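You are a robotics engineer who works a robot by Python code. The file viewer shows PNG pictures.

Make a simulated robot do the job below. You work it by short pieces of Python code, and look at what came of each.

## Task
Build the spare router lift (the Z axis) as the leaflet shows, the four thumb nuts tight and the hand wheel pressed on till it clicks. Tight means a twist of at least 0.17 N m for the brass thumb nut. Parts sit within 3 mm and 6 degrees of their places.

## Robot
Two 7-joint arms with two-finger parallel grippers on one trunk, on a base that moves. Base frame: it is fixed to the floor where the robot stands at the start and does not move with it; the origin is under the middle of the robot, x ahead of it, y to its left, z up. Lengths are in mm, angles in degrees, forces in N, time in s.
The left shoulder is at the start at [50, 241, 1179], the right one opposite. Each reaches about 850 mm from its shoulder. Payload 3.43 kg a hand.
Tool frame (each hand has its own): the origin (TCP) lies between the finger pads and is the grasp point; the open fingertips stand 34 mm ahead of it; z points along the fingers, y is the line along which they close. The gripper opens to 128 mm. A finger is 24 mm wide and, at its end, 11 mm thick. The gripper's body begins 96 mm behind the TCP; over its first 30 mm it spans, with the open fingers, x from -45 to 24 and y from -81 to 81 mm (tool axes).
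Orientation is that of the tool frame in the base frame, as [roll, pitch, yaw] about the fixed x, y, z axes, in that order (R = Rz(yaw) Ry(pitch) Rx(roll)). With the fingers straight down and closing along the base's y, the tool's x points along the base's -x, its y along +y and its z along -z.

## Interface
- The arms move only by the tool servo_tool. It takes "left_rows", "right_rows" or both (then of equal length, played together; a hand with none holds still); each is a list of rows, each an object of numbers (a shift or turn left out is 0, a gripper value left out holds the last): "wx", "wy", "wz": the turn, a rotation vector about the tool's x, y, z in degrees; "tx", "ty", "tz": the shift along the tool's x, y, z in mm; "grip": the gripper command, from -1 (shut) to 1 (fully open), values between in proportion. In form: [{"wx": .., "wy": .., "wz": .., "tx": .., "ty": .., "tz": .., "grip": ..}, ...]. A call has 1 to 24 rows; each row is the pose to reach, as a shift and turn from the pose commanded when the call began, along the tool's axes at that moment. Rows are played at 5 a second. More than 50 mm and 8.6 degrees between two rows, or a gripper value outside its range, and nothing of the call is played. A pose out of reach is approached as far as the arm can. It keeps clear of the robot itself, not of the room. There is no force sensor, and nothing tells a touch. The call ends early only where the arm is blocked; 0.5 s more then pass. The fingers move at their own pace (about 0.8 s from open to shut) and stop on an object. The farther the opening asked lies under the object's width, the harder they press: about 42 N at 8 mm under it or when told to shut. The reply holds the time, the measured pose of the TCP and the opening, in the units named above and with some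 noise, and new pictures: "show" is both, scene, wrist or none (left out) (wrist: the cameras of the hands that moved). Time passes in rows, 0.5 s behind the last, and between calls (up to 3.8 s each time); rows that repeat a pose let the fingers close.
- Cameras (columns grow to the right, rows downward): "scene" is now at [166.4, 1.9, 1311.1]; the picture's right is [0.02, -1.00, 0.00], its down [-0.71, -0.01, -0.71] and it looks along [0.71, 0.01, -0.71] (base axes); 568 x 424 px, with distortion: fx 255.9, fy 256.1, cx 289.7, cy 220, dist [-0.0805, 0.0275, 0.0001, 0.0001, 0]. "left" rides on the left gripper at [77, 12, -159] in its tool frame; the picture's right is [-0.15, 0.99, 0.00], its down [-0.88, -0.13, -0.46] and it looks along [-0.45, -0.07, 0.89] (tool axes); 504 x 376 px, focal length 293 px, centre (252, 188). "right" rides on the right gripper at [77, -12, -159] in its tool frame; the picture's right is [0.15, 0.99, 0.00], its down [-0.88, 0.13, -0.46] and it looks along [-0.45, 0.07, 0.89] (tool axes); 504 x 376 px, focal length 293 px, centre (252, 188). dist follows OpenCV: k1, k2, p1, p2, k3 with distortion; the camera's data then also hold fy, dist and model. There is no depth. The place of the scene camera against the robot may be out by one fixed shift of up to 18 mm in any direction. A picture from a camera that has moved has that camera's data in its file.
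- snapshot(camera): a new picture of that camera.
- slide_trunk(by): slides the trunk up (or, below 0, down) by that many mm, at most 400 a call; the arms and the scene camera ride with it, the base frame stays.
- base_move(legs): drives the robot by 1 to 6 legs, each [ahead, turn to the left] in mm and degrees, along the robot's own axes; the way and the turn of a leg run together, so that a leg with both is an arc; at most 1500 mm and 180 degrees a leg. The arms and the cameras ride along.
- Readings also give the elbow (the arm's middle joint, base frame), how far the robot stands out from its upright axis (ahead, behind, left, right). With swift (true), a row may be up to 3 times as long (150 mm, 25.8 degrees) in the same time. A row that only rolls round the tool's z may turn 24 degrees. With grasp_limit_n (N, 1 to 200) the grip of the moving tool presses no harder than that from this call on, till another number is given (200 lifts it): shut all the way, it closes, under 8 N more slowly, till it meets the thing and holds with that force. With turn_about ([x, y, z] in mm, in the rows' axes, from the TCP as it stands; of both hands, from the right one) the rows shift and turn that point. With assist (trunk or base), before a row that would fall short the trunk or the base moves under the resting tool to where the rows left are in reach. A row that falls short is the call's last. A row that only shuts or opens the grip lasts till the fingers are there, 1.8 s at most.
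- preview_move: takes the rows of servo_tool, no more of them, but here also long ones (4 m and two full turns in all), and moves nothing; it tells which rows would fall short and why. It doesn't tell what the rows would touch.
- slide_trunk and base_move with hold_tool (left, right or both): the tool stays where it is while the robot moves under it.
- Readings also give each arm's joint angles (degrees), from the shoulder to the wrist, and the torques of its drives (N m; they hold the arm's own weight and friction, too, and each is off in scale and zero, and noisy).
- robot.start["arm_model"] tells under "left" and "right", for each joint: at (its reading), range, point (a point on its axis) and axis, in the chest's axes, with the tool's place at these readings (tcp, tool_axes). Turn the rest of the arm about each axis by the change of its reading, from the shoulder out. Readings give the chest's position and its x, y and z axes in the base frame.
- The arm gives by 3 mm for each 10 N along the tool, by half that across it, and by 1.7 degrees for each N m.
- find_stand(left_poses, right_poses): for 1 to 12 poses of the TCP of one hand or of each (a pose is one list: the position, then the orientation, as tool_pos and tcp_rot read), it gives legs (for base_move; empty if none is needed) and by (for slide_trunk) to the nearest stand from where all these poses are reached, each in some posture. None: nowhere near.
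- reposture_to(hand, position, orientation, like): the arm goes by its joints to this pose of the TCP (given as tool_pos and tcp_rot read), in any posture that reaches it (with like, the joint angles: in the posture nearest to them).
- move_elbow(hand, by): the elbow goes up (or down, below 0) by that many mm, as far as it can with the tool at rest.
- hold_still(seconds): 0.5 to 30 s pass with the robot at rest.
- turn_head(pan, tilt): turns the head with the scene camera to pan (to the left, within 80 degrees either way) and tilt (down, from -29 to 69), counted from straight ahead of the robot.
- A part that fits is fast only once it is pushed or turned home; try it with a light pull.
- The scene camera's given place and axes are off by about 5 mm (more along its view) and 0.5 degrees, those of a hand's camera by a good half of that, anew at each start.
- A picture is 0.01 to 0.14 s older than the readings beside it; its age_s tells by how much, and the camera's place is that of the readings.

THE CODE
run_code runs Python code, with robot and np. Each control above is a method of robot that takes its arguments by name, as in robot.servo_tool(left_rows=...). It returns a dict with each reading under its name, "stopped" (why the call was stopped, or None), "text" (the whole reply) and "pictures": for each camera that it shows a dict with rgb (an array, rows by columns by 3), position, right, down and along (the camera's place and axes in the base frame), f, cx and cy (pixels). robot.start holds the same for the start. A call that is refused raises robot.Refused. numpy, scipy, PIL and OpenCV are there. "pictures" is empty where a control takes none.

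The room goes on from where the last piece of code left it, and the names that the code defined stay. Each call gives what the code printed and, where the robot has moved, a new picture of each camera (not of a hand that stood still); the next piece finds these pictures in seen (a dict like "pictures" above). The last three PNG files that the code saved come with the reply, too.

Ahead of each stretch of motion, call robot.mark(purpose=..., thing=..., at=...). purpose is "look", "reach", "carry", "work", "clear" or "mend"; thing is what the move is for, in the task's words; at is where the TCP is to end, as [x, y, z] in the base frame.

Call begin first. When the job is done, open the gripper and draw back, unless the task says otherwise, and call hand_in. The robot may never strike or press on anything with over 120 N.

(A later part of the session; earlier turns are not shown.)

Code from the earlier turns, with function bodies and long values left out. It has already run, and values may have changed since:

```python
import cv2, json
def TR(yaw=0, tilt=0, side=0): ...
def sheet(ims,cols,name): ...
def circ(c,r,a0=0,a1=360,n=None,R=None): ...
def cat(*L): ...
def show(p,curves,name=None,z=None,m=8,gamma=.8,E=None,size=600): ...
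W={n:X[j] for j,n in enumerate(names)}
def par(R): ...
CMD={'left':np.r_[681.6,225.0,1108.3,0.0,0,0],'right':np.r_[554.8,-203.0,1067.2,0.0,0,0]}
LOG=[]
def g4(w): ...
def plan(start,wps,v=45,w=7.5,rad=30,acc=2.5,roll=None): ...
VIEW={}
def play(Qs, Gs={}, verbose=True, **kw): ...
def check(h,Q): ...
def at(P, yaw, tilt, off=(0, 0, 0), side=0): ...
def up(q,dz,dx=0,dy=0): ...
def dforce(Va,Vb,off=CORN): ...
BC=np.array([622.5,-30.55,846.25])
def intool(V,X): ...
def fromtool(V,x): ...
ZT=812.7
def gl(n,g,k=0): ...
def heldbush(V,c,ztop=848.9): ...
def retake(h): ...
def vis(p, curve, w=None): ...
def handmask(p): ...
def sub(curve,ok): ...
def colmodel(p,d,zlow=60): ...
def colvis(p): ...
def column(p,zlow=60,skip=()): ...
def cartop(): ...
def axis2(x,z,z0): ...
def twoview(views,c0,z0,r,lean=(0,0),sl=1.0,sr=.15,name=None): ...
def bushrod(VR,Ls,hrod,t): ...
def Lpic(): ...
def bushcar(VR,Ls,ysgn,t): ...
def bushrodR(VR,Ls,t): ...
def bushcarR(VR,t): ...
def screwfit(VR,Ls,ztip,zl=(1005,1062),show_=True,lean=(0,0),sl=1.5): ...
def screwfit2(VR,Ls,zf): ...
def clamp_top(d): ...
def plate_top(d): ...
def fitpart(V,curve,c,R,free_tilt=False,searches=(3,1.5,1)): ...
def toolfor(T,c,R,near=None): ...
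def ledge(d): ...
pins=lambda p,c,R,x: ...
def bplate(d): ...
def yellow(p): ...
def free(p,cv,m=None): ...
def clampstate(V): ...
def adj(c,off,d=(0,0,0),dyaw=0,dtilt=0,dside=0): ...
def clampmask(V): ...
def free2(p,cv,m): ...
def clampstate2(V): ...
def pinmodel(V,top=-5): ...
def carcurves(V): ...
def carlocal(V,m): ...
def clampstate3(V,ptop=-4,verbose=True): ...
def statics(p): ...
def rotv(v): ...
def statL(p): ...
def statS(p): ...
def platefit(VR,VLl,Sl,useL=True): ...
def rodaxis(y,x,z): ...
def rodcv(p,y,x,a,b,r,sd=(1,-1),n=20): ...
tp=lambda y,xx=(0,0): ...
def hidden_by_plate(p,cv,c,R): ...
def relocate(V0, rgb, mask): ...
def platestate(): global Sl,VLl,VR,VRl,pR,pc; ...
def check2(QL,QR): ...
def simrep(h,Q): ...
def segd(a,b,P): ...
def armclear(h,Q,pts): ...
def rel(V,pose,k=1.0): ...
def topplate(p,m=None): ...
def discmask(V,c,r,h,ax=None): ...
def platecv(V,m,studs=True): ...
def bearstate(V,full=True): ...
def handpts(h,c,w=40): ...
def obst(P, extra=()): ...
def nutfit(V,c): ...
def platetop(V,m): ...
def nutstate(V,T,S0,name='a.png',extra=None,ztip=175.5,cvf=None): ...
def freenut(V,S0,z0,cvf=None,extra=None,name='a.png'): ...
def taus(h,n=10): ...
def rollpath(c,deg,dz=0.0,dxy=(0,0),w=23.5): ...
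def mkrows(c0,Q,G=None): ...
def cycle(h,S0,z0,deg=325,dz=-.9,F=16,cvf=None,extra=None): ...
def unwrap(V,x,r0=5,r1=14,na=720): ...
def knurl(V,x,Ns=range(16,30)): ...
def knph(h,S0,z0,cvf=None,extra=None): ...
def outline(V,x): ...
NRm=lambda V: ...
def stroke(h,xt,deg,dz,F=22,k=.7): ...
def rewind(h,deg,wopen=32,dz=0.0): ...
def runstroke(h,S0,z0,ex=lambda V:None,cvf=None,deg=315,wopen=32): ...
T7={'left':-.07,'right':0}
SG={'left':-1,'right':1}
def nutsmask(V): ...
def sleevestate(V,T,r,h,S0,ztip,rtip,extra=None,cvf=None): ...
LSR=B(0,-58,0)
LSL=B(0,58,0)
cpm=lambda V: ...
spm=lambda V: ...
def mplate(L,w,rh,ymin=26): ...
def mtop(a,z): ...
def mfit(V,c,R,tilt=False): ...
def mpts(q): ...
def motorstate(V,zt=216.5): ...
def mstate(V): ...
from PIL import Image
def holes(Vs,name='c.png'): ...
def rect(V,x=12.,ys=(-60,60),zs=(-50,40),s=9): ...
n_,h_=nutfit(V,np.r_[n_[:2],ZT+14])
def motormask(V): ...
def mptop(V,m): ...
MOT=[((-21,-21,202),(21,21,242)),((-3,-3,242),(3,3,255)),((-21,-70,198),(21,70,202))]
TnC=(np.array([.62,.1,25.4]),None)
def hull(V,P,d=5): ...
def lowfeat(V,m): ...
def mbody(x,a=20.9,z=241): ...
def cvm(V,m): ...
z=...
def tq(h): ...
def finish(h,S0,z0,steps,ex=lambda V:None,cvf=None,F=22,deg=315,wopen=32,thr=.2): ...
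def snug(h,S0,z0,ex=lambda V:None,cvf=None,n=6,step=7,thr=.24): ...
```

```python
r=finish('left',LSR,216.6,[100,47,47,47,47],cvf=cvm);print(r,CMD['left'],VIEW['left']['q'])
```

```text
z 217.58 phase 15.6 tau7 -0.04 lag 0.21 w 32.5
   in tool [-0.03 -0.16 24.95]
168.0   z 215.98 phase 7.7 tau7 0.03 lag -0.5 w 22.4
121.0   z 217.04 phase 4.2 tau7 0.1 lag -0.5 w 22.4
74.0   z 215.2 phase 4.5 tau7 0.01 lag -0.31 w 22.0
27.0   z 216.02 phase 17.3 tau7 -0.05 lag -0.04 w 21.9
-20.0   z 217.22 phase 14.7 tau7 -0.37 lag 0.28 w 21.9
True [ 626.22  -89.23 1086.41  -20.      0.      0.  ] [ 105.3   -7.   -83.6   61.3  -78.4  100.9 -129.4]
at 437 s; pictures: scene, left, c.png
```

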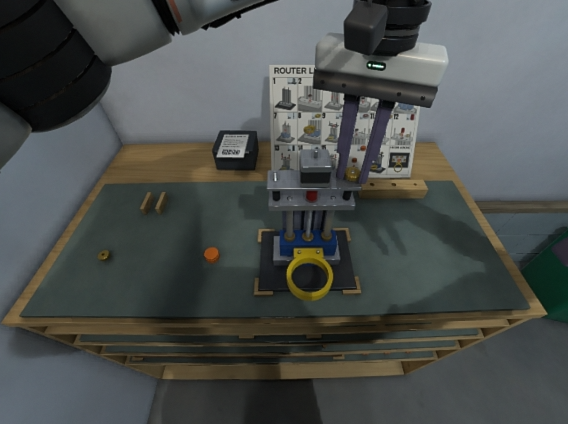

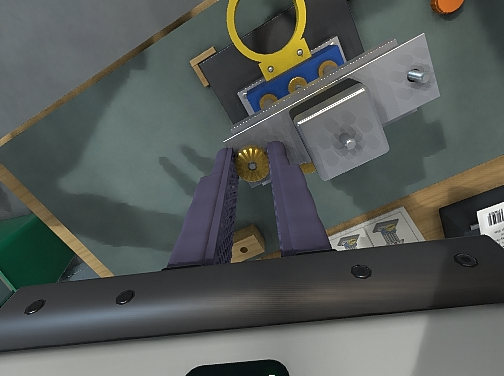

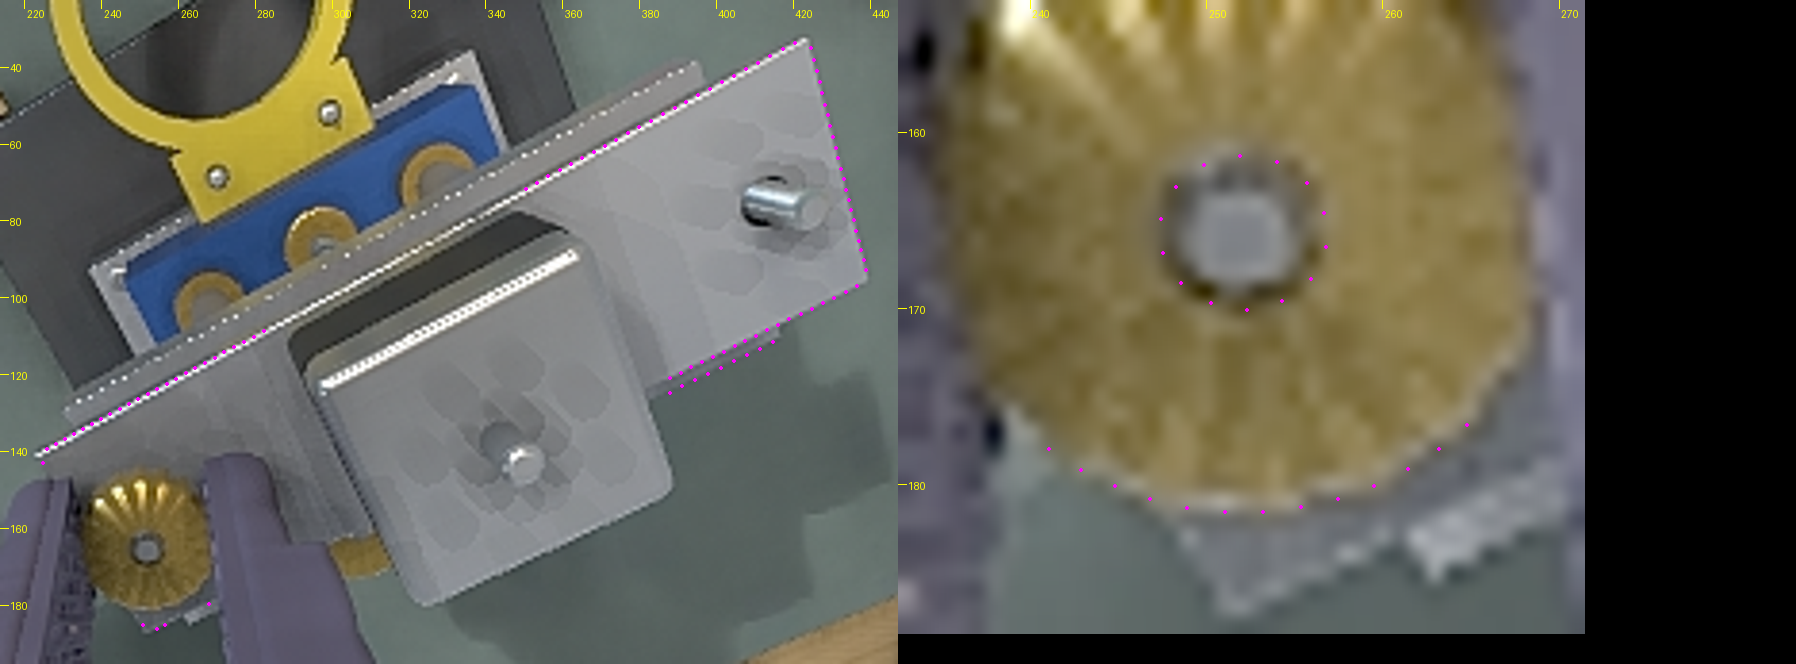

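```python
snug('left',LSR,216.5,cvf=cvm,n=1,step=7,thr=9)
for V in LOG[-3:]: print(V['cmd'][3],V['tau'][6],V['w'],par(V['R']))
sheet([Image.fromarray(cv2.resize(V['rgb'][135:195,222:282].astype(np.uint8),None,fx=10,fy=10,interpolation=cv2.INTER_CUBIC)) for V in LOG[-3:]],3,'a.png')
```

```text
-27.0   z 216.52 phase 14.9 tau7 -0.5 lag 0.5 w 22.3
27.0 -0.05 21.9 [26.96  0.03 -0.12]
-20.0 -0.37 21.9 [-19.72  -0.    -0.29]
-27.0 -0.5 22.3 [-26.5   -0.04  -0.27]
at 438 s; pictures: scene, left, c.png, a.png
```

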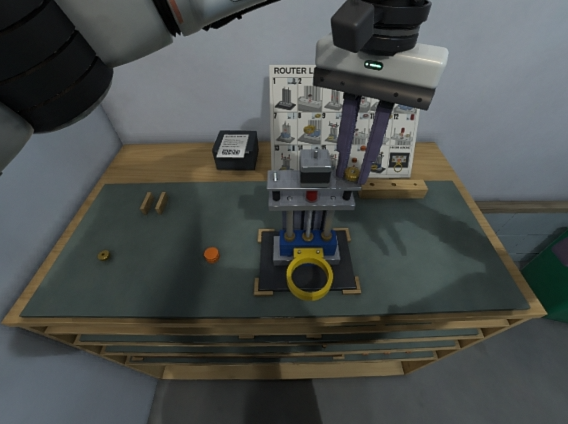

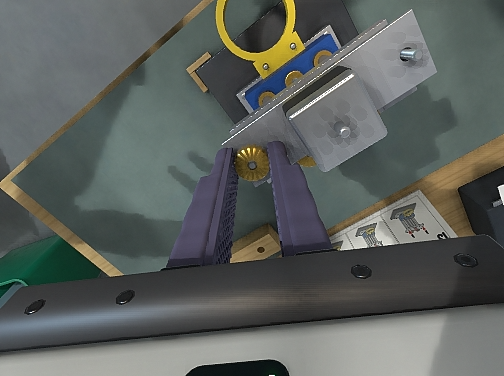

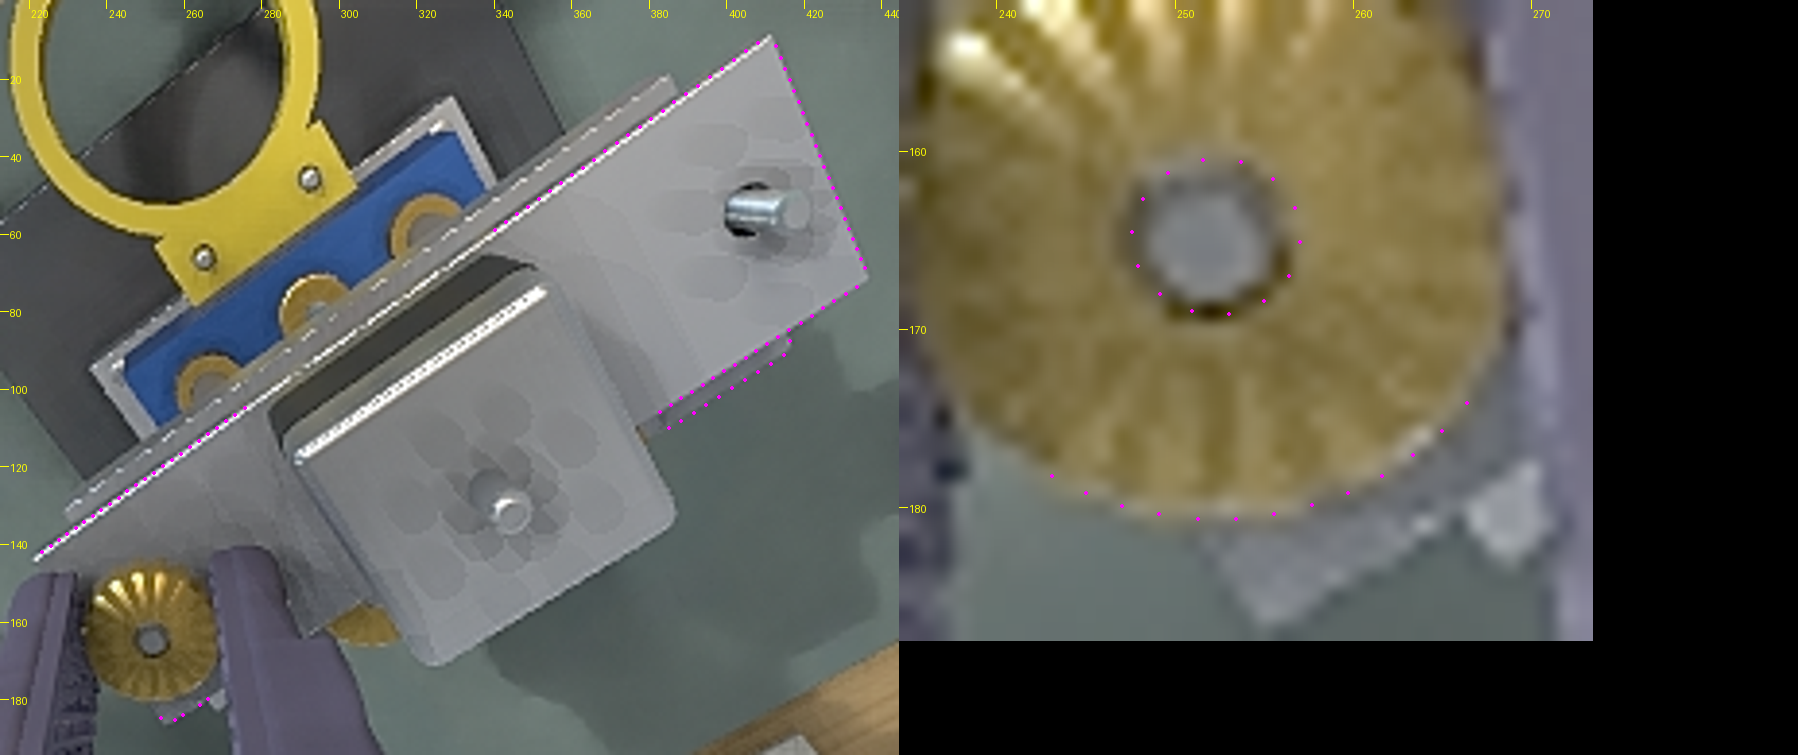

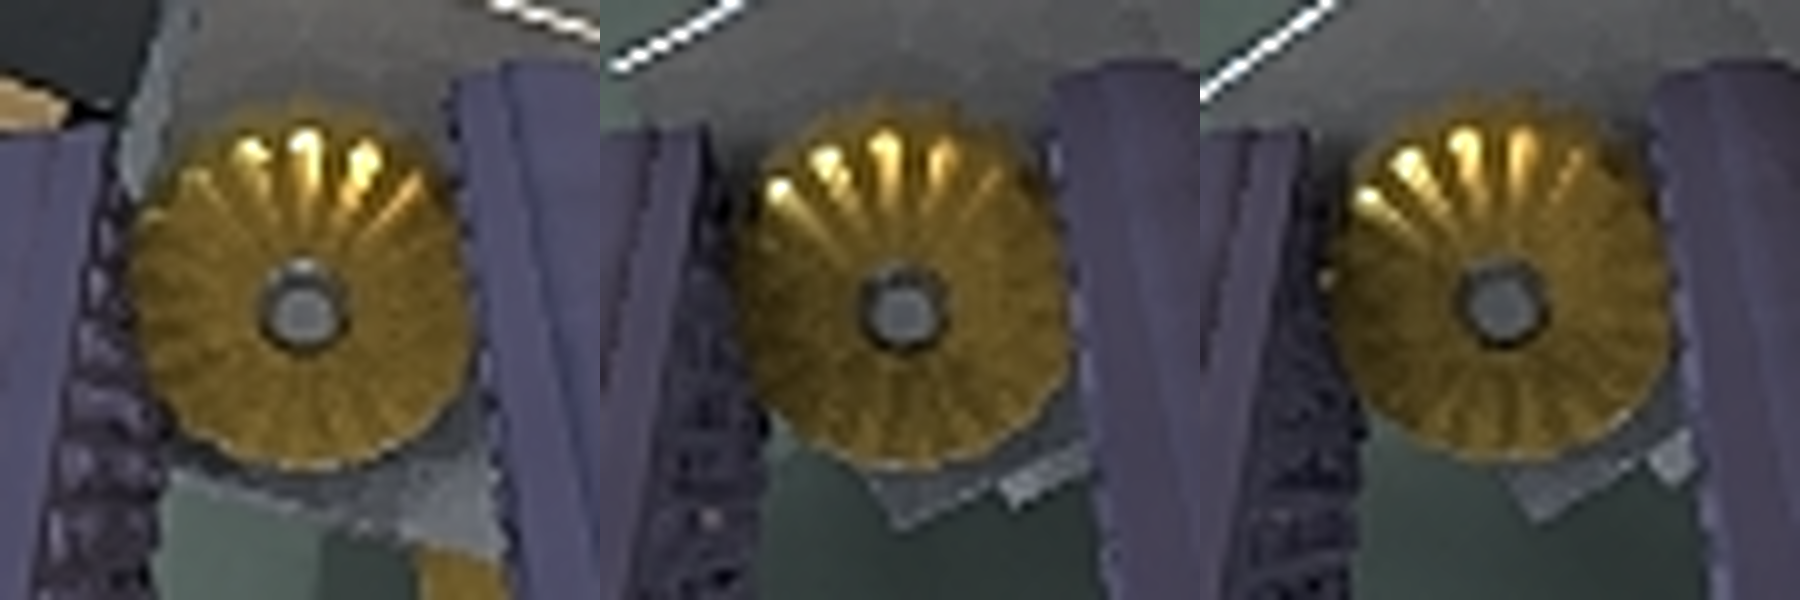

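```python
c0=CMD['left'].copy()
nB=np.r_[W['nutB'][:2],ZT+14]
for yaw,tilt in ((90,0),(180,0),(270,0),(90,10),(90,15),(90,19),(270,-10),(270,-15),(120,15),(60,15)):
    pb=at(nB,yaw,tilt,(0,0,24))
    ya=lambda f:c0[3]+(yaw-c0[3])*f
    Q=plan(c0,[up(c0,62),np.r_[625,60,1150,ya(.35),tilt*.3,0],np.r_[pb[:2]+[0,-60],1000,ya(.9),tilt*.9,0],up(pb,50),pb],rad=[20,80,60,20]);print(yaw,tilt,len(Q),end=' ');simrep('left',Q)
```

```text
90 0 22 left q end [  85.   68. -100.   90.  -92.   75.  -67.] qmin [  85.   -9. -100.   55.  -92.   75. -139.] qmax [111.  69. -80.  99. -72. 107. -67.] err 0.0 elbow end [ 350.  520. 1162.] max|y| 523.0
180 0 33 left q end [  91.   67. -108.   90.  -89.   73.   23.] qmin [  91.   -9. -108.   54.  -89.   73. -139.] qmax [112.  68. -80.  99. -70. 107.  23.] err 0.0 elbow end [ 353.  519. 1175.] max|y| 522.0
270 0 45 left q end [  99.   65. -119.   90.  -86.   69.  112.] qmin [  99.   -9. -119.   53.  -86.   69. -139.] qmax [116.  67. -80.  99. -68. 107. 112.] err 0.0 elbow end [ 358.  516. 1192.] max|y| 519.0
90 10 22 left q end [  87.   64. -103.   94. -101.   79.  -57.] qmin [  87.   -9. -103.   56. -101.   79. -139.] qmax [111.  65. -80. 104. -74. 107. -57.] err 0.0 elbow end [ 367.  511. 1165.] max|y| 514.0
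90 15 22 left q end [  87.   62. -105.   95. -105.   82.  -53.] qmin [  87.   -9. -105.   56. -105.   82. -139.] qmax [111.  63. -80. 106. -75. 107. -53.] err 0.0 elbow end [ 377.  505. 1166.] max|y| 509.0
90 19 22 left q end [  88.   60. -106.   96. -108.   84.  -50.] qmin [  88.   -9. -106.   56. -108.   84. -139.] qmax [112.  61. -80. 107. -75. 107. -50.] err 0.0 elbow end [ 386.  499. 1166.] max|y| 504.0
270 -10 45 left q end [  98.   62. -118.   94.  -97.   74.  123.] qmin [  98.   -9. -118.   53.  -97.   74. -139.] qmax [116.  64. -80. 107. -67. 107. 123.] err 0.0 elbow end [ 374.  507. 1191.] max|y| 512.0
270 -15 45 left q end [  97.   60. -117.   95. -101.   77.  128.] qmin [  97.   -9. -117.   53. -101.   77. -139.] qmax [116.  62. -80. 111. -67. 107. 128.] err 0.0 elbow end [ 384.  501. 1189.] max|y| 508.0
120 15 25 left q end [  89.   57. -107.   86.  -97.   85.  -29.] qmin [  89.   -9. -107.   56.  -97.   85. -139.] qmax [112.  58. -80. 101. -74. 107. -29.] err 0.0 elbow end [ 400.  490. 1169.] max|y| 495.0
60 15 19 left q end [  85.   68. -102.  103. -111.   76.  -80.] qmin [  85.   -9. -102.   56. -111.   76. -139.] qmax [111.  69. -80. 110. -75. 107. -80.] err 0.0 elbow end [ 347.  522. 1162.] max|y| 524.0
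at 438 s; pictures: none, as the robot has not moved
```

```python
c0=CMD['left'].copy()
yaw,tilt=-15,-14
pb=at(nB+[0,.3,0],yaw,tilt,(0,0,25.2))
c1=c0+[0,0,0,.6,0,0]
Q=plan(c1,[up(c1,66),np.r_[628,60,1150,-23,-4,0],np.r_[pb[:2]+[0,-70],1020,-17,-12,0],up(pb,80),up(pb,36)],rad=[18,80,70,30])
Q=np.vstack([c1,c1,Q]);simrep('left',Q)
simrep('left',np.vstack([Q,pb]))
NUT3=[((-12,-70,202),(12,-46,217))]
def handpts(h,c,w=40):
    R=TR(*c[3:]);cy=12 if h=='left' else -12
    P=[[x,s*(w/2+y),z] for s in(1,-1) for x in(-12,0,12) for y,z in((0,34),(11,34),(0,10),(11,10),(17,-11),(17,-40),(0,-40))]
    P+=[[x,y,z] for x in(-45,24) for y in(-81,-40,0,40,81) for z in(-96,-126,-160)]
    P+=[[77+a,cy+b,-159+d] for a in(-22,25) for b in(-24,24) for d in(-30,12)]
    return np.array(P,float)@R.T+c[:3]
cl=[round(obst(handpts('left',c,36),MOT)) for c in Q];print(cl,len(Q))
assert check('left',Q) and min(cl)>=3
robot.mark(purpose='reach',thing='last brass thumb nut',at=list(Q[-1][:3].round(1)))
play({'left':Q},{'left':gl(len(Q),g4(36),0)},grasp_limit_n=200)
V=VIEW['left']
n_,h_=nutfit(V,nB);print(intool(V,n_))
show(V,[circ(n_,12.1,n=20),circ(h_,3.1,n=10)],'a.png',size=700,m=25)
```

```text
left q end [  87.   58.  -97.   79.  -90.   94. -171.] qmin [  87.   -9.  -97.   55.  -90.   94. -171.] qmax [ 111.   58.  -79.   88.  -73.  112. -136.] err 10.5 elbow end [ 397.  492. 1166.] max|y| 494.0
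left q end [  85.   56. -101.   78.  -90.   88. -171.] qmin [  85.   -9. -101.   55.  -90.   88. -171.] qmax [ 111.   58.  -79.   88.  -73.  112. -136.] err 11.26 elbow end [ 401.  488. 1159.] max|y| 494.0
[4, 4, 6, 6, 18, 19, 19, 44, 52, 80, 115, 146, 163, 188, 216, 244, 270, 289, 289, 288] 20
left hand would fall short: row 18, 19, 20 (row 18: joint 7 at its end (1 is at the shoulder); short by 27.0 mm and 0.0 degrees; another posture of the arm reaches the last pose; with assist the robot looks for a place from which the rows are in reach)
Traceback (most recent call last):
  File "code254", line 16, in <module>
    assert check('left',Q) and min(cl)>=3
           ^^^^^^^^^^^^^^^^^^^^^^^^^^^^^^
AssertionError
at 438 s; pictures: scene
```

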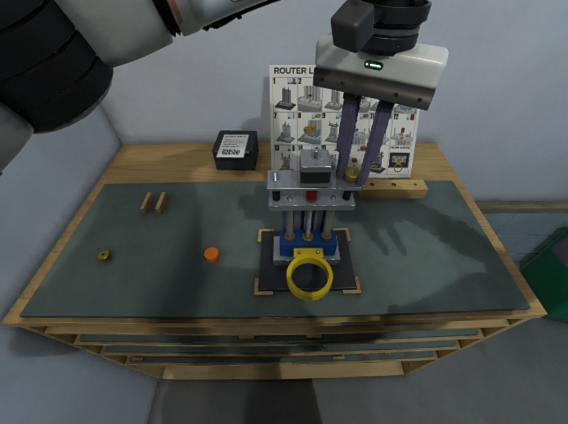

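```python
for yaw,tilt in ((5,-14),(10,-17),(20,-17),(130,12),(140,12),(150,10),(150,12),(160,12),(180,12),(150,14)):
    pb=at(nB,yaw,tilt,(0,0,25.2))
    ya=lambda f:c0[3]+(yaw-c0[3])*f
    Q=plan(c1,[up(c1,66),np.r_[628,60,1150,ya(.33),tilt*.3,0],np.r_[pb[:2]+[0,-70],1020,ya(.85),tilt*.9,0],up(pb,80),pb],rad=[18,80,70,30]);print(yaw,tilt,len(Q),end=' ');simrep('left',Q)
```

```text
5 -14 19 left q end [  80.   56.  -93.   71.  -87.   91. -161.] qmin [  80.   -9.  -93.   54.  -87.   91. -161.] qmax [ 111.   58.  -80.   87.  -73.  112. -132.] err 0.0 elbow end [ 400.  488. 1144.] max|y| 494.0
10 -17 19 left q end [  80.   54.  -93.   65.  -85.   93. -159.] qmin [  80.   -9.  -93.   54.  -85.   93. -159.] qmax [ 111.   56.  -80.   84.  -72.  112. -130.] err 0.0 elbow end [ 410.  480. 1142.] max|y| 486.0
20 -17 19 left q end [  79.   55.  -92.   64.  -82.   92. -151.] qmin [  79.   -9.  -92.   54.  -82.   92. -151.] qmax [ 111.   57.  -80.   84.  -72.  112. -126.] err 0.0 elbow end [ 405.  483. 1142.] max|y| 490.0
130 12 27 left q end [  89.   58. -106.   84.  -94.   84.  -23.] qmin [  89.   -9. -106.   54.  -94.   84. -138.] qmax [112.  60. -80.  99. -74. 107. -23.] err 0.0 elbow end [ 394.  494. 1169.] max|y| 500.0
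140 12 28 left q end [  89.   57. -107.   82.  -91.   84.  -15.] qmin [  89.   -9. -107.   54.  -91.   84. -138.] qmax [112.  59. -80.  98. -74. 107. -15.] err 0.0 elbow end [ 397.  492. 1170.] max|y| 497.0
150 10 29 left q end [  90.   59. -107.   81.  -89.   83.   -7.] qmin [  90.   -9. -107.   54.  -89.   83. -138.] qmax [112.  60. -80.  97. -73. 107.  -7.] err 0.0 elbow end [ 392.  496. 1171.] max|y| 501.0
150 12 29 left q end [  90.   57. -107.   79.  -89.   84.   -7.] qmin [  90.   -9. -107.   54.  -89.   84. -138.] qmax [113.  59. -80.  97. -74. 107.  -7.] err 0.0 elbow end [ 400.  490. 1171.] max|y| 496.0
160 12 31 left q end [  90.   56. -108.   77.  -86.   84.    0.] qmin [  90.   -9. -108.   53.  -86.   84. -138.] qmax [113.  58. -80.  96. -73. 107.   1.] err 0.0 elbow end [ 401.  489. 1172.] max|y| 495.0
180 12 33 left q end [  91.   57. -109.   74.  -81.   84.   16.] qmin [  91.   -9. -109.   53.  -81.   84. -138.] qmax [113.  59. -80.  94. -73. 107.  17.] err 0.0 elbow end [ 400.  490. 1173.] max|y| 496.0
150 14 29 left q end [  90.   55. -108.   77.  -88.   86.   -8.] qmin [  90.   -9. -108.   54.  -88.   86. -138.] qmax [113.  57. -80.  97. -74. 107.  -7.] err 0.0 elbow end [ 407.  484. 1170.] max|y| 490.0
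at 438 s; pictures: none, as the robot has not moved
```

```python
yaw,tilt=12,-17
pb=at(nB+[0,.3,0],yaw,tilt,(0,0,25.6))
Q=plan(c1,[up(c1,66),np.r_[628,60,1150,-12,-5,0],np.r_[pb[:2]+[0,-70],1020,8,-15,0],up(pb,80),up(pb,36)],rad=[18,80,70,30])
Q=np.vstack([c1,c1,Q]);simrep('left',np.vstack([Q,pb]))
cl=[round(obst(handpts('left',c,36),MOT)) for c in Q];print(cl,len(Q))
assert check('left',np.vstack([Q,pb])) and min(cl)>=3
robot.mark(purpose='reach',thing='last brass thumb nut',at=list(Q[-1][:3].round(1)))
play({'left':Q},{'left':gl(len(Q),g4(36),0)},grasp_limit_n=200)
V=VIEW['left']
n_,h_=nutfit(V,nB);print(intool(V,n_))
show(V,[circ(n_,12.1,n=20),circ(h_,3.1,n=10)],'a.png',size=700,m=25)
```

```text
left q end [  80.   54.  -93.   65.  -84.   93. -157.] qmin [  80.   -9.  -93.   55.  -84.   93. -157.] qmax [ 111.   56.  -80.   84.  -72.  112. -127.] err 0.0 elbow end [ 409.  480. 1142.] max|y| 487.0
[4, 4, 6, 6, 18, 19, 20, 44, 54, 81, 116, 155, 182, 208, 236, 263, 289, 310, 311, 311] 20
left #218 t 442.4 cmd [632.82 429.11 887.18  12.   -17.     0.  ] dev [-0.42  1.29  1.02] [0.62 0.52 0.68] [ 0.05 -0.   -0.11] w 35.6 
   q [  92.6   54.8 -107.9   67.1  -75.5   91.8 -157.4] tau [12.12  0.87  8.29 -0.85 -0.02  0.27 -0.03] elb [408.4, 485.5, 1183.8] chest [163.5, 0.4, 1180.3]
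nut [626.43 427.77 826.7 ] 11.917099278838501 [626.08 427.73 826.7 ] 3.135557131638923
[-11.42  -0.73  60.64]
at 442 s; pictures: scene, left, a.png
```

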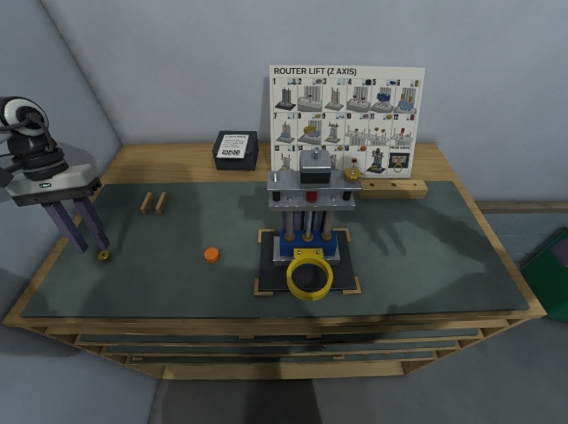

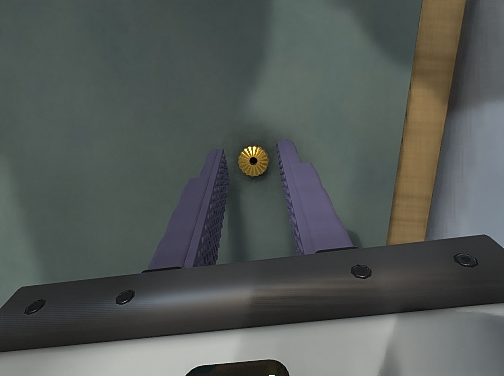

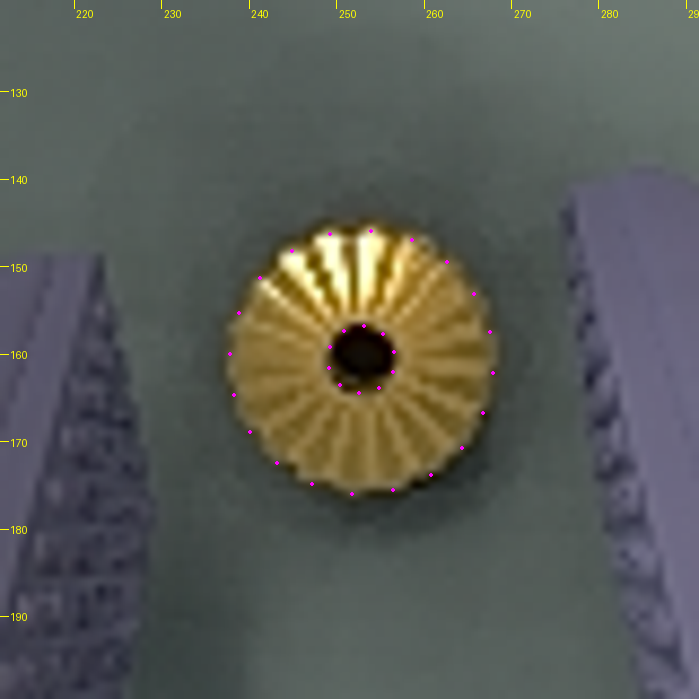

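```python
c0=CMD['left'].copy();V=VIEW['left']
nn=(n_+h_)/2
d=nn-fromtool(V,np.array([.8,.15,25.8]));print(d)
pc=c0.copy();pc[:3]+=d
print(pc,handpts('left',pc,24)[:,2].min()-ZT)
robot.mark(purpose='reach',thing='last brass thumb nut',at=list(pc[:3].round(1)))
Q=plan(c0,[pc],v=20,acc=1.5);Q=np.vstack([Q,pc])
play({'left':Q},{'left':gl(len(Q),-1,len(Q)-1)},grasp_limit_n=22)
V=VIEW['left']
n_,h_=nutfit(V,nn);print(intool(V,n_),intool(V,h_))
show(V,[circ(n_,12.1,n=20),circ(h_,3.1,n=10)],'a.png',size=700,m=25)
```

```text
[  1.48  -0.63 -36.89]
[634.3  428.48 850.29  12.   -17.     0.  ] 1.5683451465500866
left #219 t 444.7 cmd [634.3  428.48 850.29  12.   -17.     0.  ] dev [-2.5  -0.28 -0.39] [-0.1  -0.56 -0.48] [-0.03 -0.08 -0.15] w 22.1 
   q [  87.9   53.1 -108.    64.7  -75.9   87.6 -158.5] tau [12.53  1.06  7.8  -0.83  0.12  0.29 -0.02] elb [417.2, 474.3, 1167.2] chest [163.4, 0.5, 1180.3]
nut [626.83 426.63 826.7 ] 11.897989339153948 [626.57 426.69 826.7 ] 3.2591638239863245
[-0.75 -0.06 24.  ] [-0.52  0.06 24.07]
at 445 s; pictures: scene, left, a.png
```

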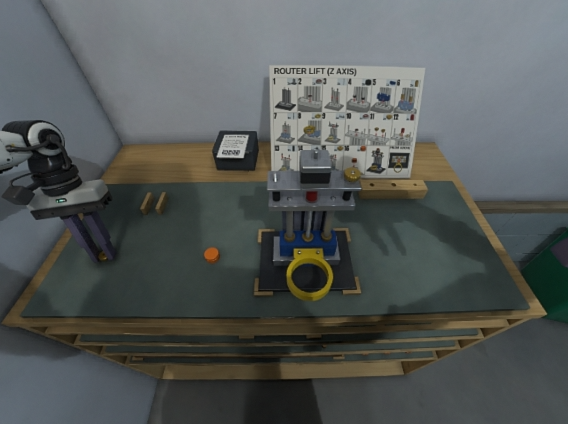

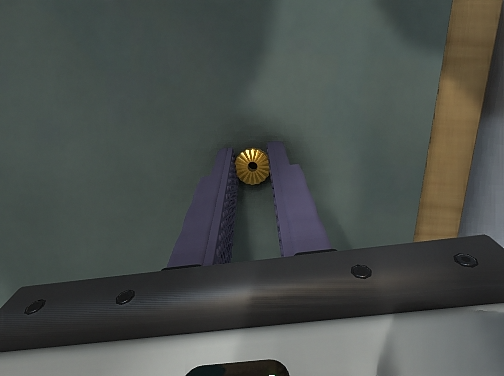

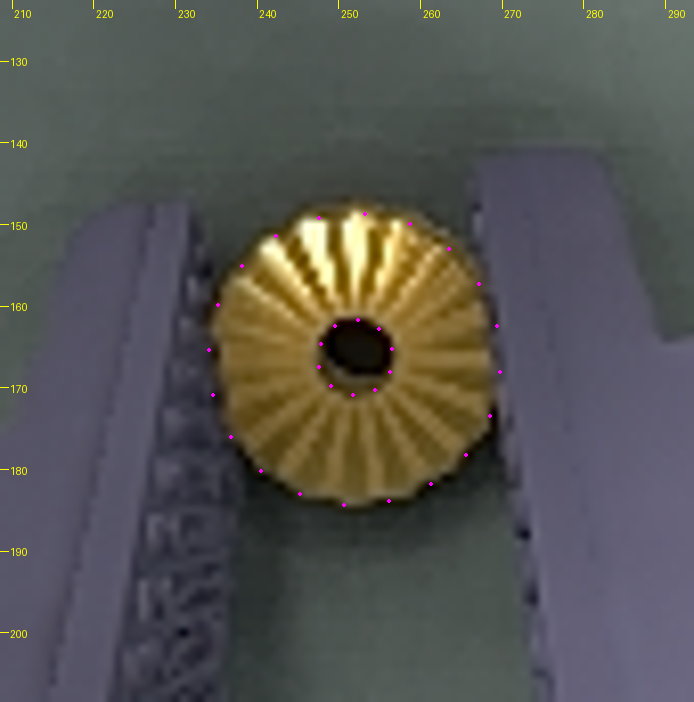

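```python
V=VIEW['left']
t=(intool(V,n_)+intool(V,h_))/2;ray=t-intool(V,V['position']);ray/=np.linalg.norm(ray)
TnB=(t+1.2*ray,None);print(TnB)
pc=CMD['left'].copy()
ps=at(LSL+[2.2,-.5,216.5+14+6],125,-17,TnB[0])
Q=plan(pc,[up(pc,70),np.r_[625,300,1080,55,-17,0],np.r_[ps[:2]+[0,25],1160,115,-17,0],up(ps,25),ps],rad=[40,90,35,15])
simrep('left',Q)
cl=[round(obst(np.vstack([handpts('left',c,24),circ(c[:3]+TR(*c[3:])@TnB[0]-[0,0,14],7,n=8)[0]]),MOT)) for c in Q];print(cl)
assert check('left',Q) and min(cl)>=4
robot.mark(purpose='carry',thing='brass thumb nut to the left long stud',at=list(ps[:3].round(1)))
play({'left':Q})
def cvm2(V,m):
    return cat(lowfeat(V,m),mptop(V,m))
Vl,c=nutstate(VIEW['left'],TnB,LSL,ztip=216.5,cvf=cvm2,extra=discmask(VIEW['left'],LSR+[0,0,216.5],12.5,14))
```

```text
(array([-1.1 , -0.06, 25.14]), None)
left q end [ 126.   26. -107.   99.  -62.   69.   13.] qmin [  89.   26. -108.   65.  -76.   69. -158.] qmax [ 128.   56. -100.   99.  -56.  101.   13.] err 0.0 elbow end [ 449.  359. 1344.] max|y| 487.0
[312, 311, 304, 287, 274, 264, 258, 240, 215, 190, 165, 140, 118, 97, 77, 64, 52, 28, 11, 6]
left #220 t 449.2 cmd [ 620.12   32.07 1107.11  125.    -17.      0.  ] dev [-2.22  1.93  0.19] [-1.68  2.68  0.74] [-0.21  0.07  0.26] w 22.1 
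   q [ 125.6   26.6 -105.8   99.8  -62.4   69.9   13.3] tau [12.02  0.49  9.09 -3.06 -0.03 -0.3  -0.04] elb [450.5, 363.2, 1340.5] chest [164.2, 0.5, 1177.8]
locate [-1.96 -0.96  0.55  0.01 -0.13  0.02] mad 0.18 n 145 sd [0.25 0.31 0.24]
nut top - stud (B axes) [ -1.38   0.85 237.51] disc fit in tool [-0.84  0.08 25.21] 12.308980491310994
at 449 s; pictures: scene, left, a.png
```

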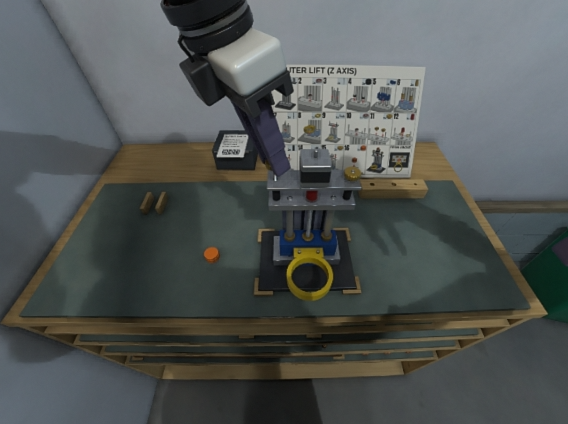

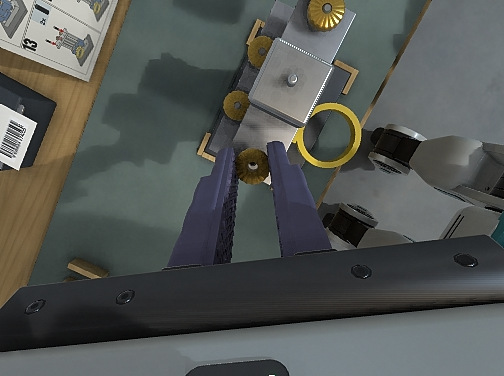

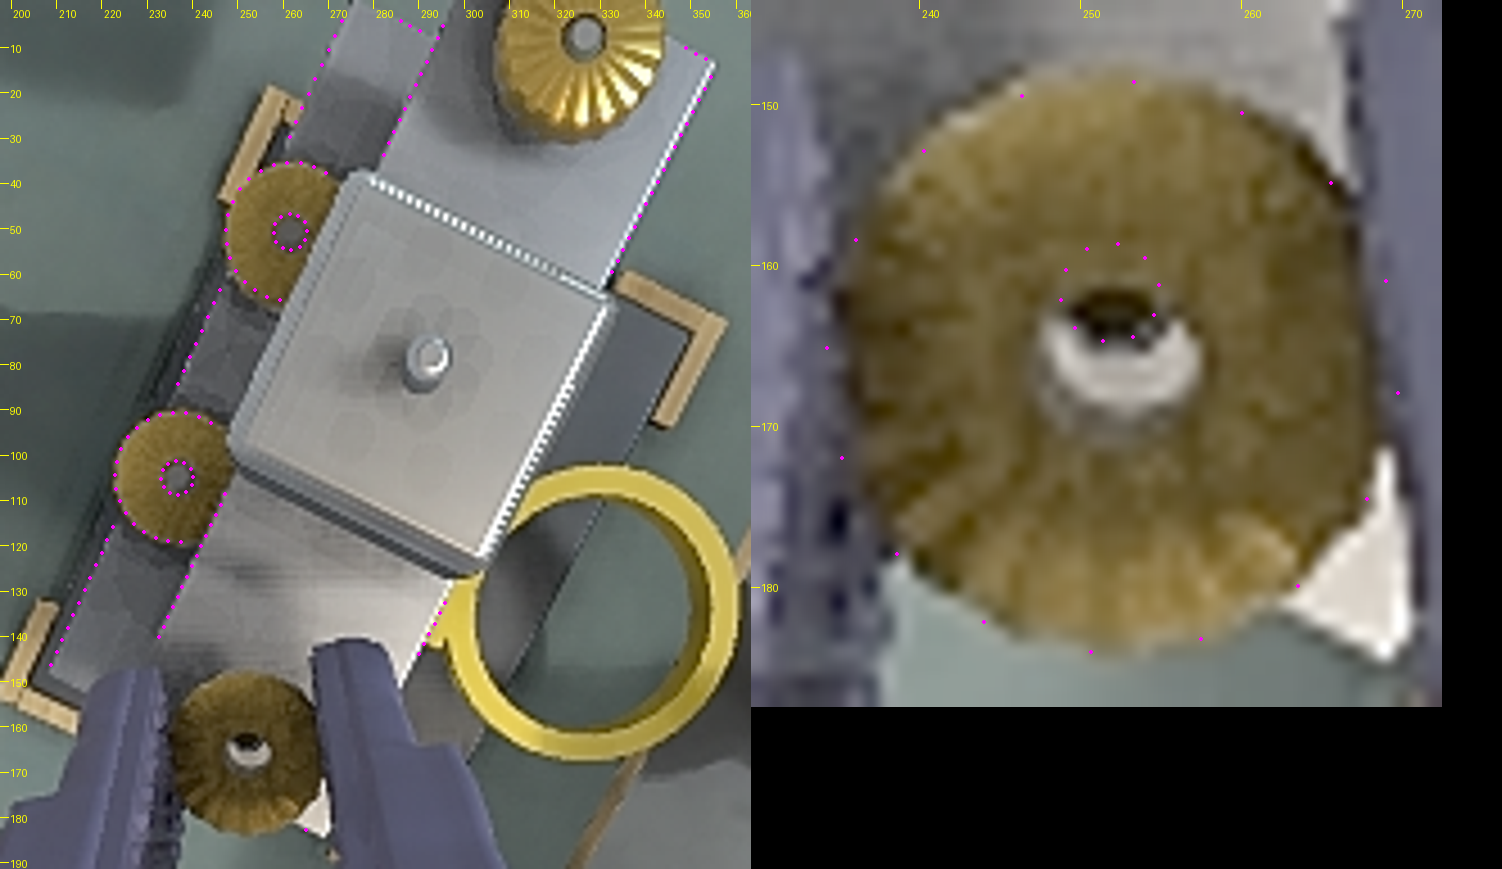

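```python
c0=CMD['left'].copy()
robot.mark(purpose='carry',thing='brass thumb nut onto the left long stud',at=list(up(c0,-16,1.4,-.9)[:3].round(1)))
play({'left':np.array([up(c0,-2.5,1.0,-.7),up(c0,-5.2,1.4,-.95)])})
VfN=VIEW['left']
exR=lambda V:discmask(V,LSR+[0,0,216.5],12.5,14)
Vl,c=nutstate(VIEW['left'],TnB,LSL,ztip=216.5,cvf=cvm2,extra=exR(VIEW['left']))
```

```text
left #221 t 449.9 cmd [ 621.52   31.12 1101.91  125.    -17.      0.  ] dev [-2.12  0.68 -0.61] [-0.66  3.07  0.11] [0.21 0.04 0.24] w 22.1 
   q [ 125.2   26.2 -106.2   99.8  -63.    69.4   13.9] tau [11.93  1.03  8.83 -2.47 -0.18 -0.48  0.03] elb [452.5, 359.0, 1336.1] chest [164.2, 0.6, 1177.8]
locate [-1.74 -0.84  1.14 -0.01 -0.1   0.04] mad 0.18 n 143 sd [0.24 0.3  0.22]
nut top - stud (B axes) [  0.71  -0.48 232.18] disc fit in tool [-0.78  0.07 25.23] 12.319233683136927
at 450 s; pictures: scene, left, a.png
```

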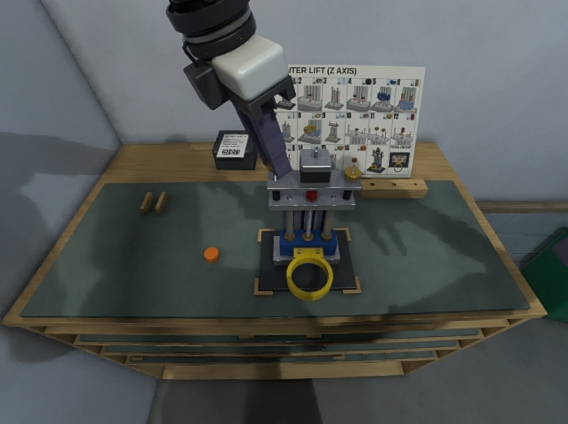

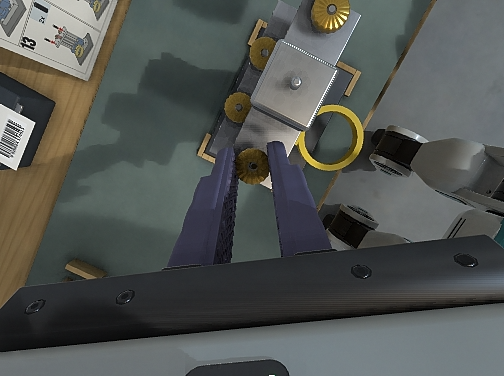

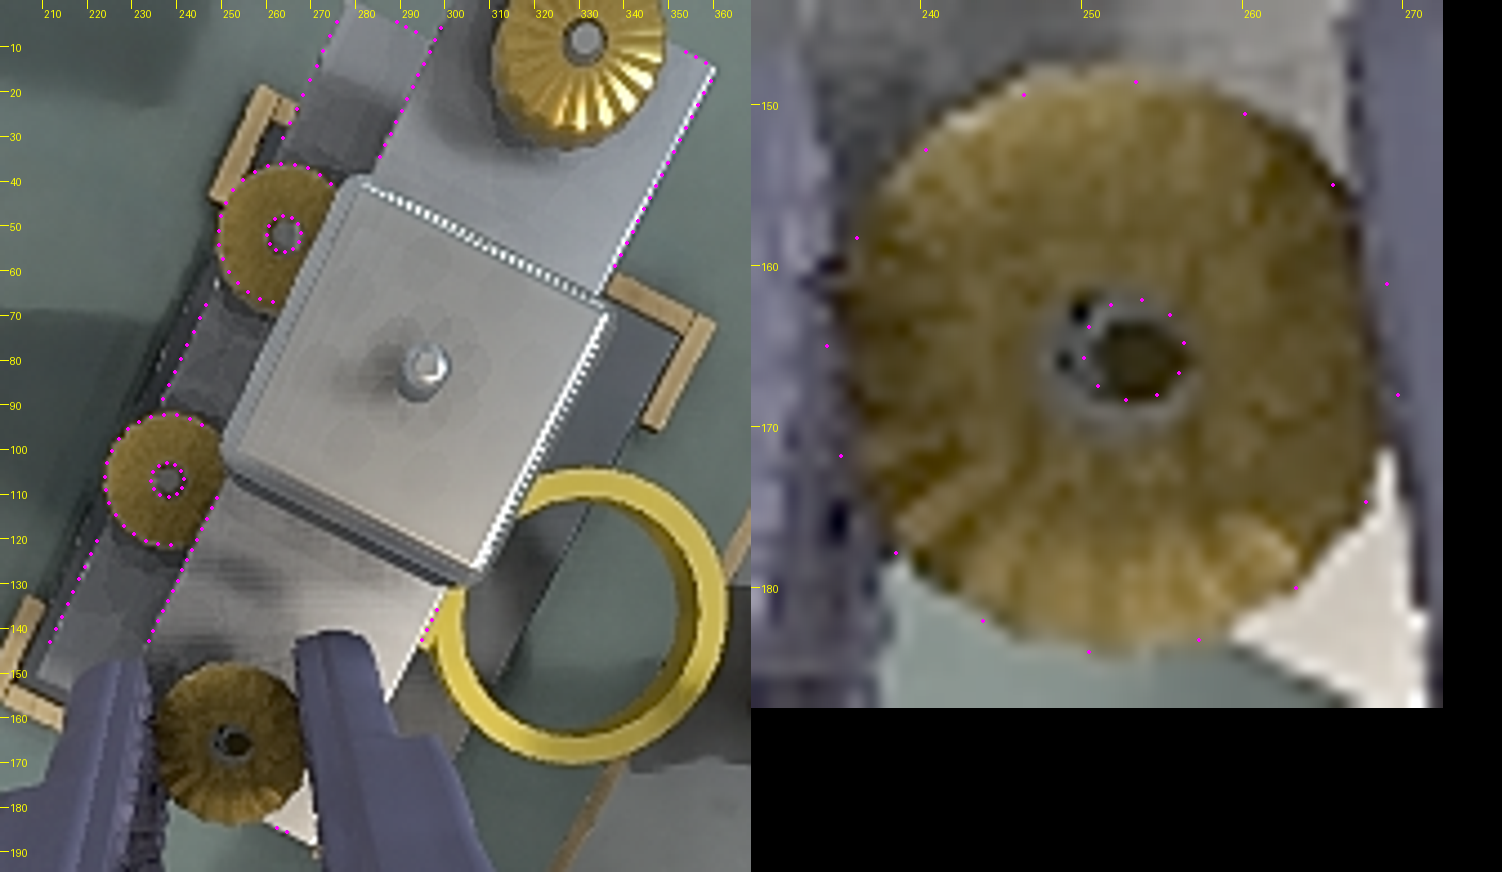

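```python
c0=CMD['left'].copy()
play({'left':np.array([up(c0,-.3,-.6,.5),up(c0,-1,-.65,.55),up(c0,-3,-.65,.55),up(c0,-5.5,-.65,.55)])})
print(dforce(VfN,VIEW['left'],TnB[0]))
Vl,c=nutstate(VIEW['left'],TnB,LSL,ztip=216.5,cvf=cvm2,extra=exR(VIEW['left']))
```

```text
left #222 t 451.0 cmd [ 620.87   31.67 1096.41  125.    -17.      0.  ] dev [-0.17  0.33  0.59] [-2.55  2.61 -0.67] [0.22 0.04 0.17] w 22.1 
   q [ 124.8   26.4 -106.5  100.5  -63.6   68.7   14.4] tau [11.53  0.88  8.98 -2.76 -0.08 -0.47 -0.02] elb [452.0, 363.4, 1336.4] chest [164.2, 0.6, 1177.8]
(array([ 0.3 ,  0.11, -0.07]), array([0.04]))
locate [-2.2  -0.88  0.93 -0.01 -0.08  0.02] mad 0.16 n 136 sd [0.24 0.3  0.22]
nut top - stud (B axes) [ -0.4   -0.36 226.68] disc fit in tool [-0.79  0.13 25.23] 12.324914034843113
at 451 s; pictures: scene, left, a.png
```

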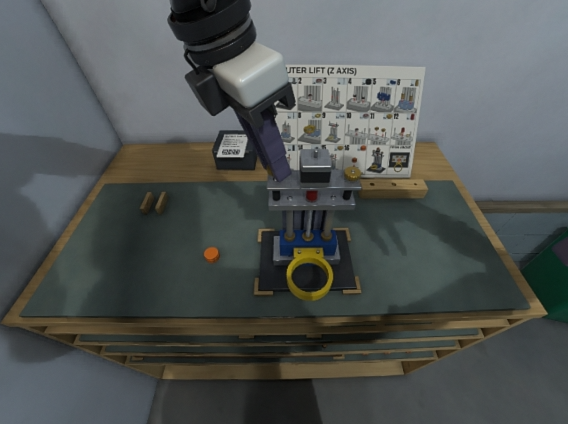

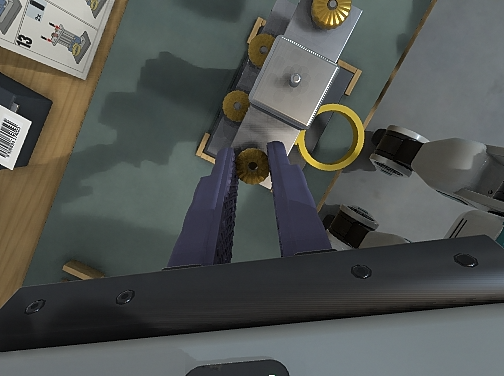

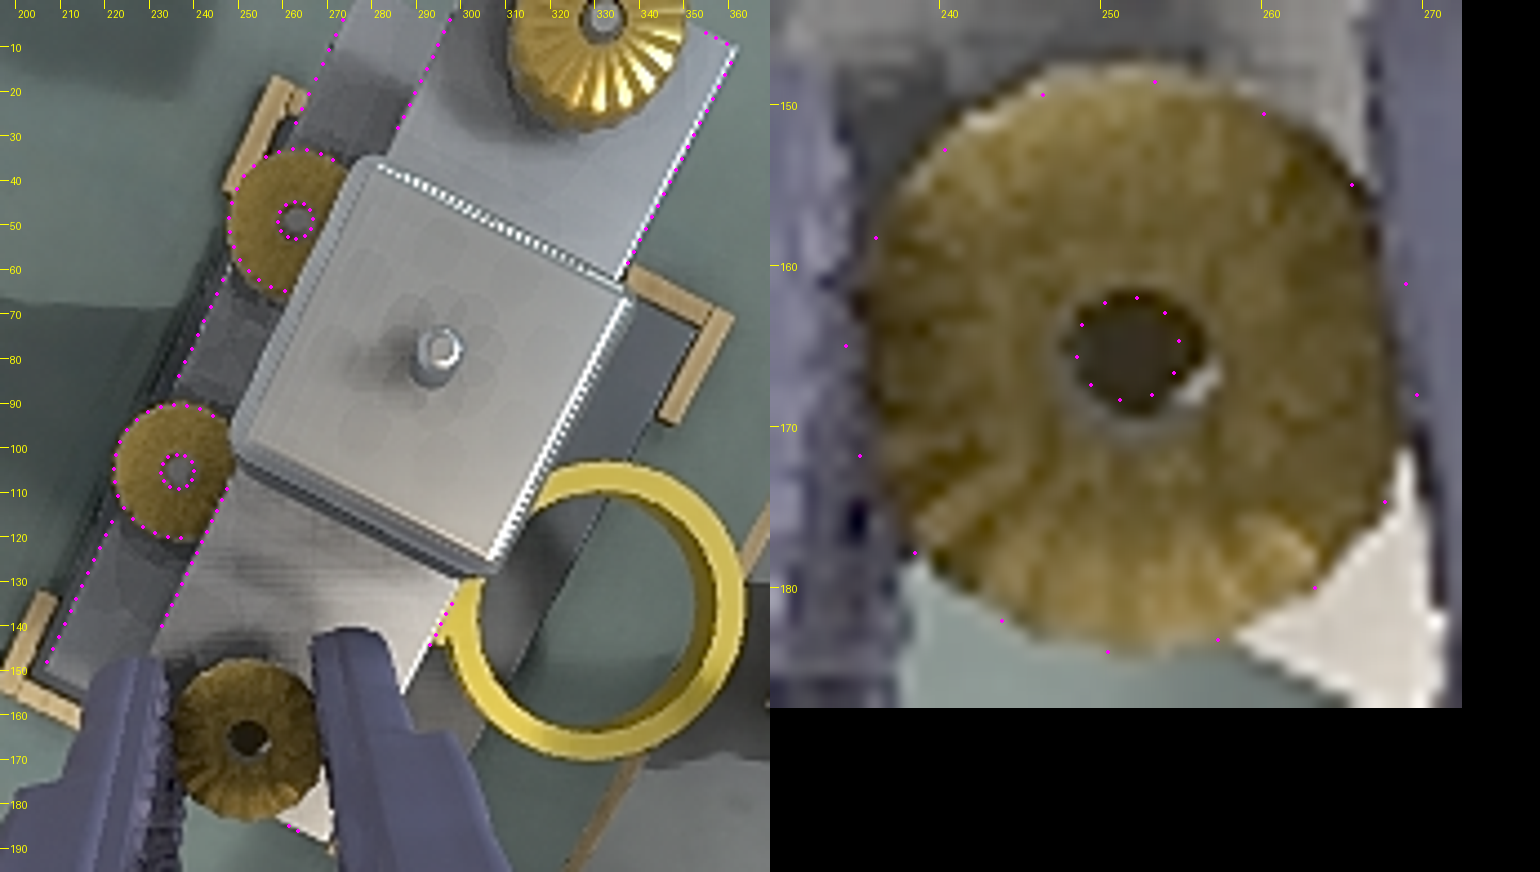

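```python
c0=CMD['left'].copy()
play({'left':np.array([up(c0,-1.8,.1,.15),up(c0,-4,.15,.25),up(c0,-6,.15,.25)])})
print(dforce(VfN,VIEW['left'],TnB[0]))
Vl,c=nutstate(VIEW['left'],TnB,LSL,ztip=216.5,cvf=cvm2,extra=exR(VIEW['left']))
print([ (V['cmd'][:3]-np.r_[LSR[:2],BC[2]]).round(2) for V in LOG[201:206]])
```

```text
left #223 t 451.8 cmd [ 621.02   31.92 1090.41  125.    -17.      0.  ] dev [-1.12  0.18  1.09] [-0.77  0.42  0.56] [ 0.21 -0.03  0.24] w 22.1 
   q [ 124.4   26.5 -106.8  100.9  -64.1   68.1   14.7] tau [11.21  0.41  8.72 -2.55 -0.19 -0.46 -0.01] elb [453.7, 362.4, 1333.0] chest [164.2, 0.6, 1177.8]
(array([-0.22,  0.28,  1.09]), array([0.64]))
locate [-2.28  0.4   0.85 -0.01 -0.05  0.07] mad 0.17 n 131 sd [0.23 0.29 0.2 ]
nut top - stud (B axes) [ -0.06  -0.02 221.47] disc fit in tool [-0.75  0.12 25.24] 12.362686862024029
[array([  3.1 ,  -1.45, 243.7 ]), array([  3.1 ,  -1.45, 243.4 ]), array([  3.1 ,  -1.45, 243.4 ]), array([  2.81,  -0.69, 243.43]), array([  2.81,  -0.69, 243.43])]
at 452 s; pictures: scene, left, a.png
```

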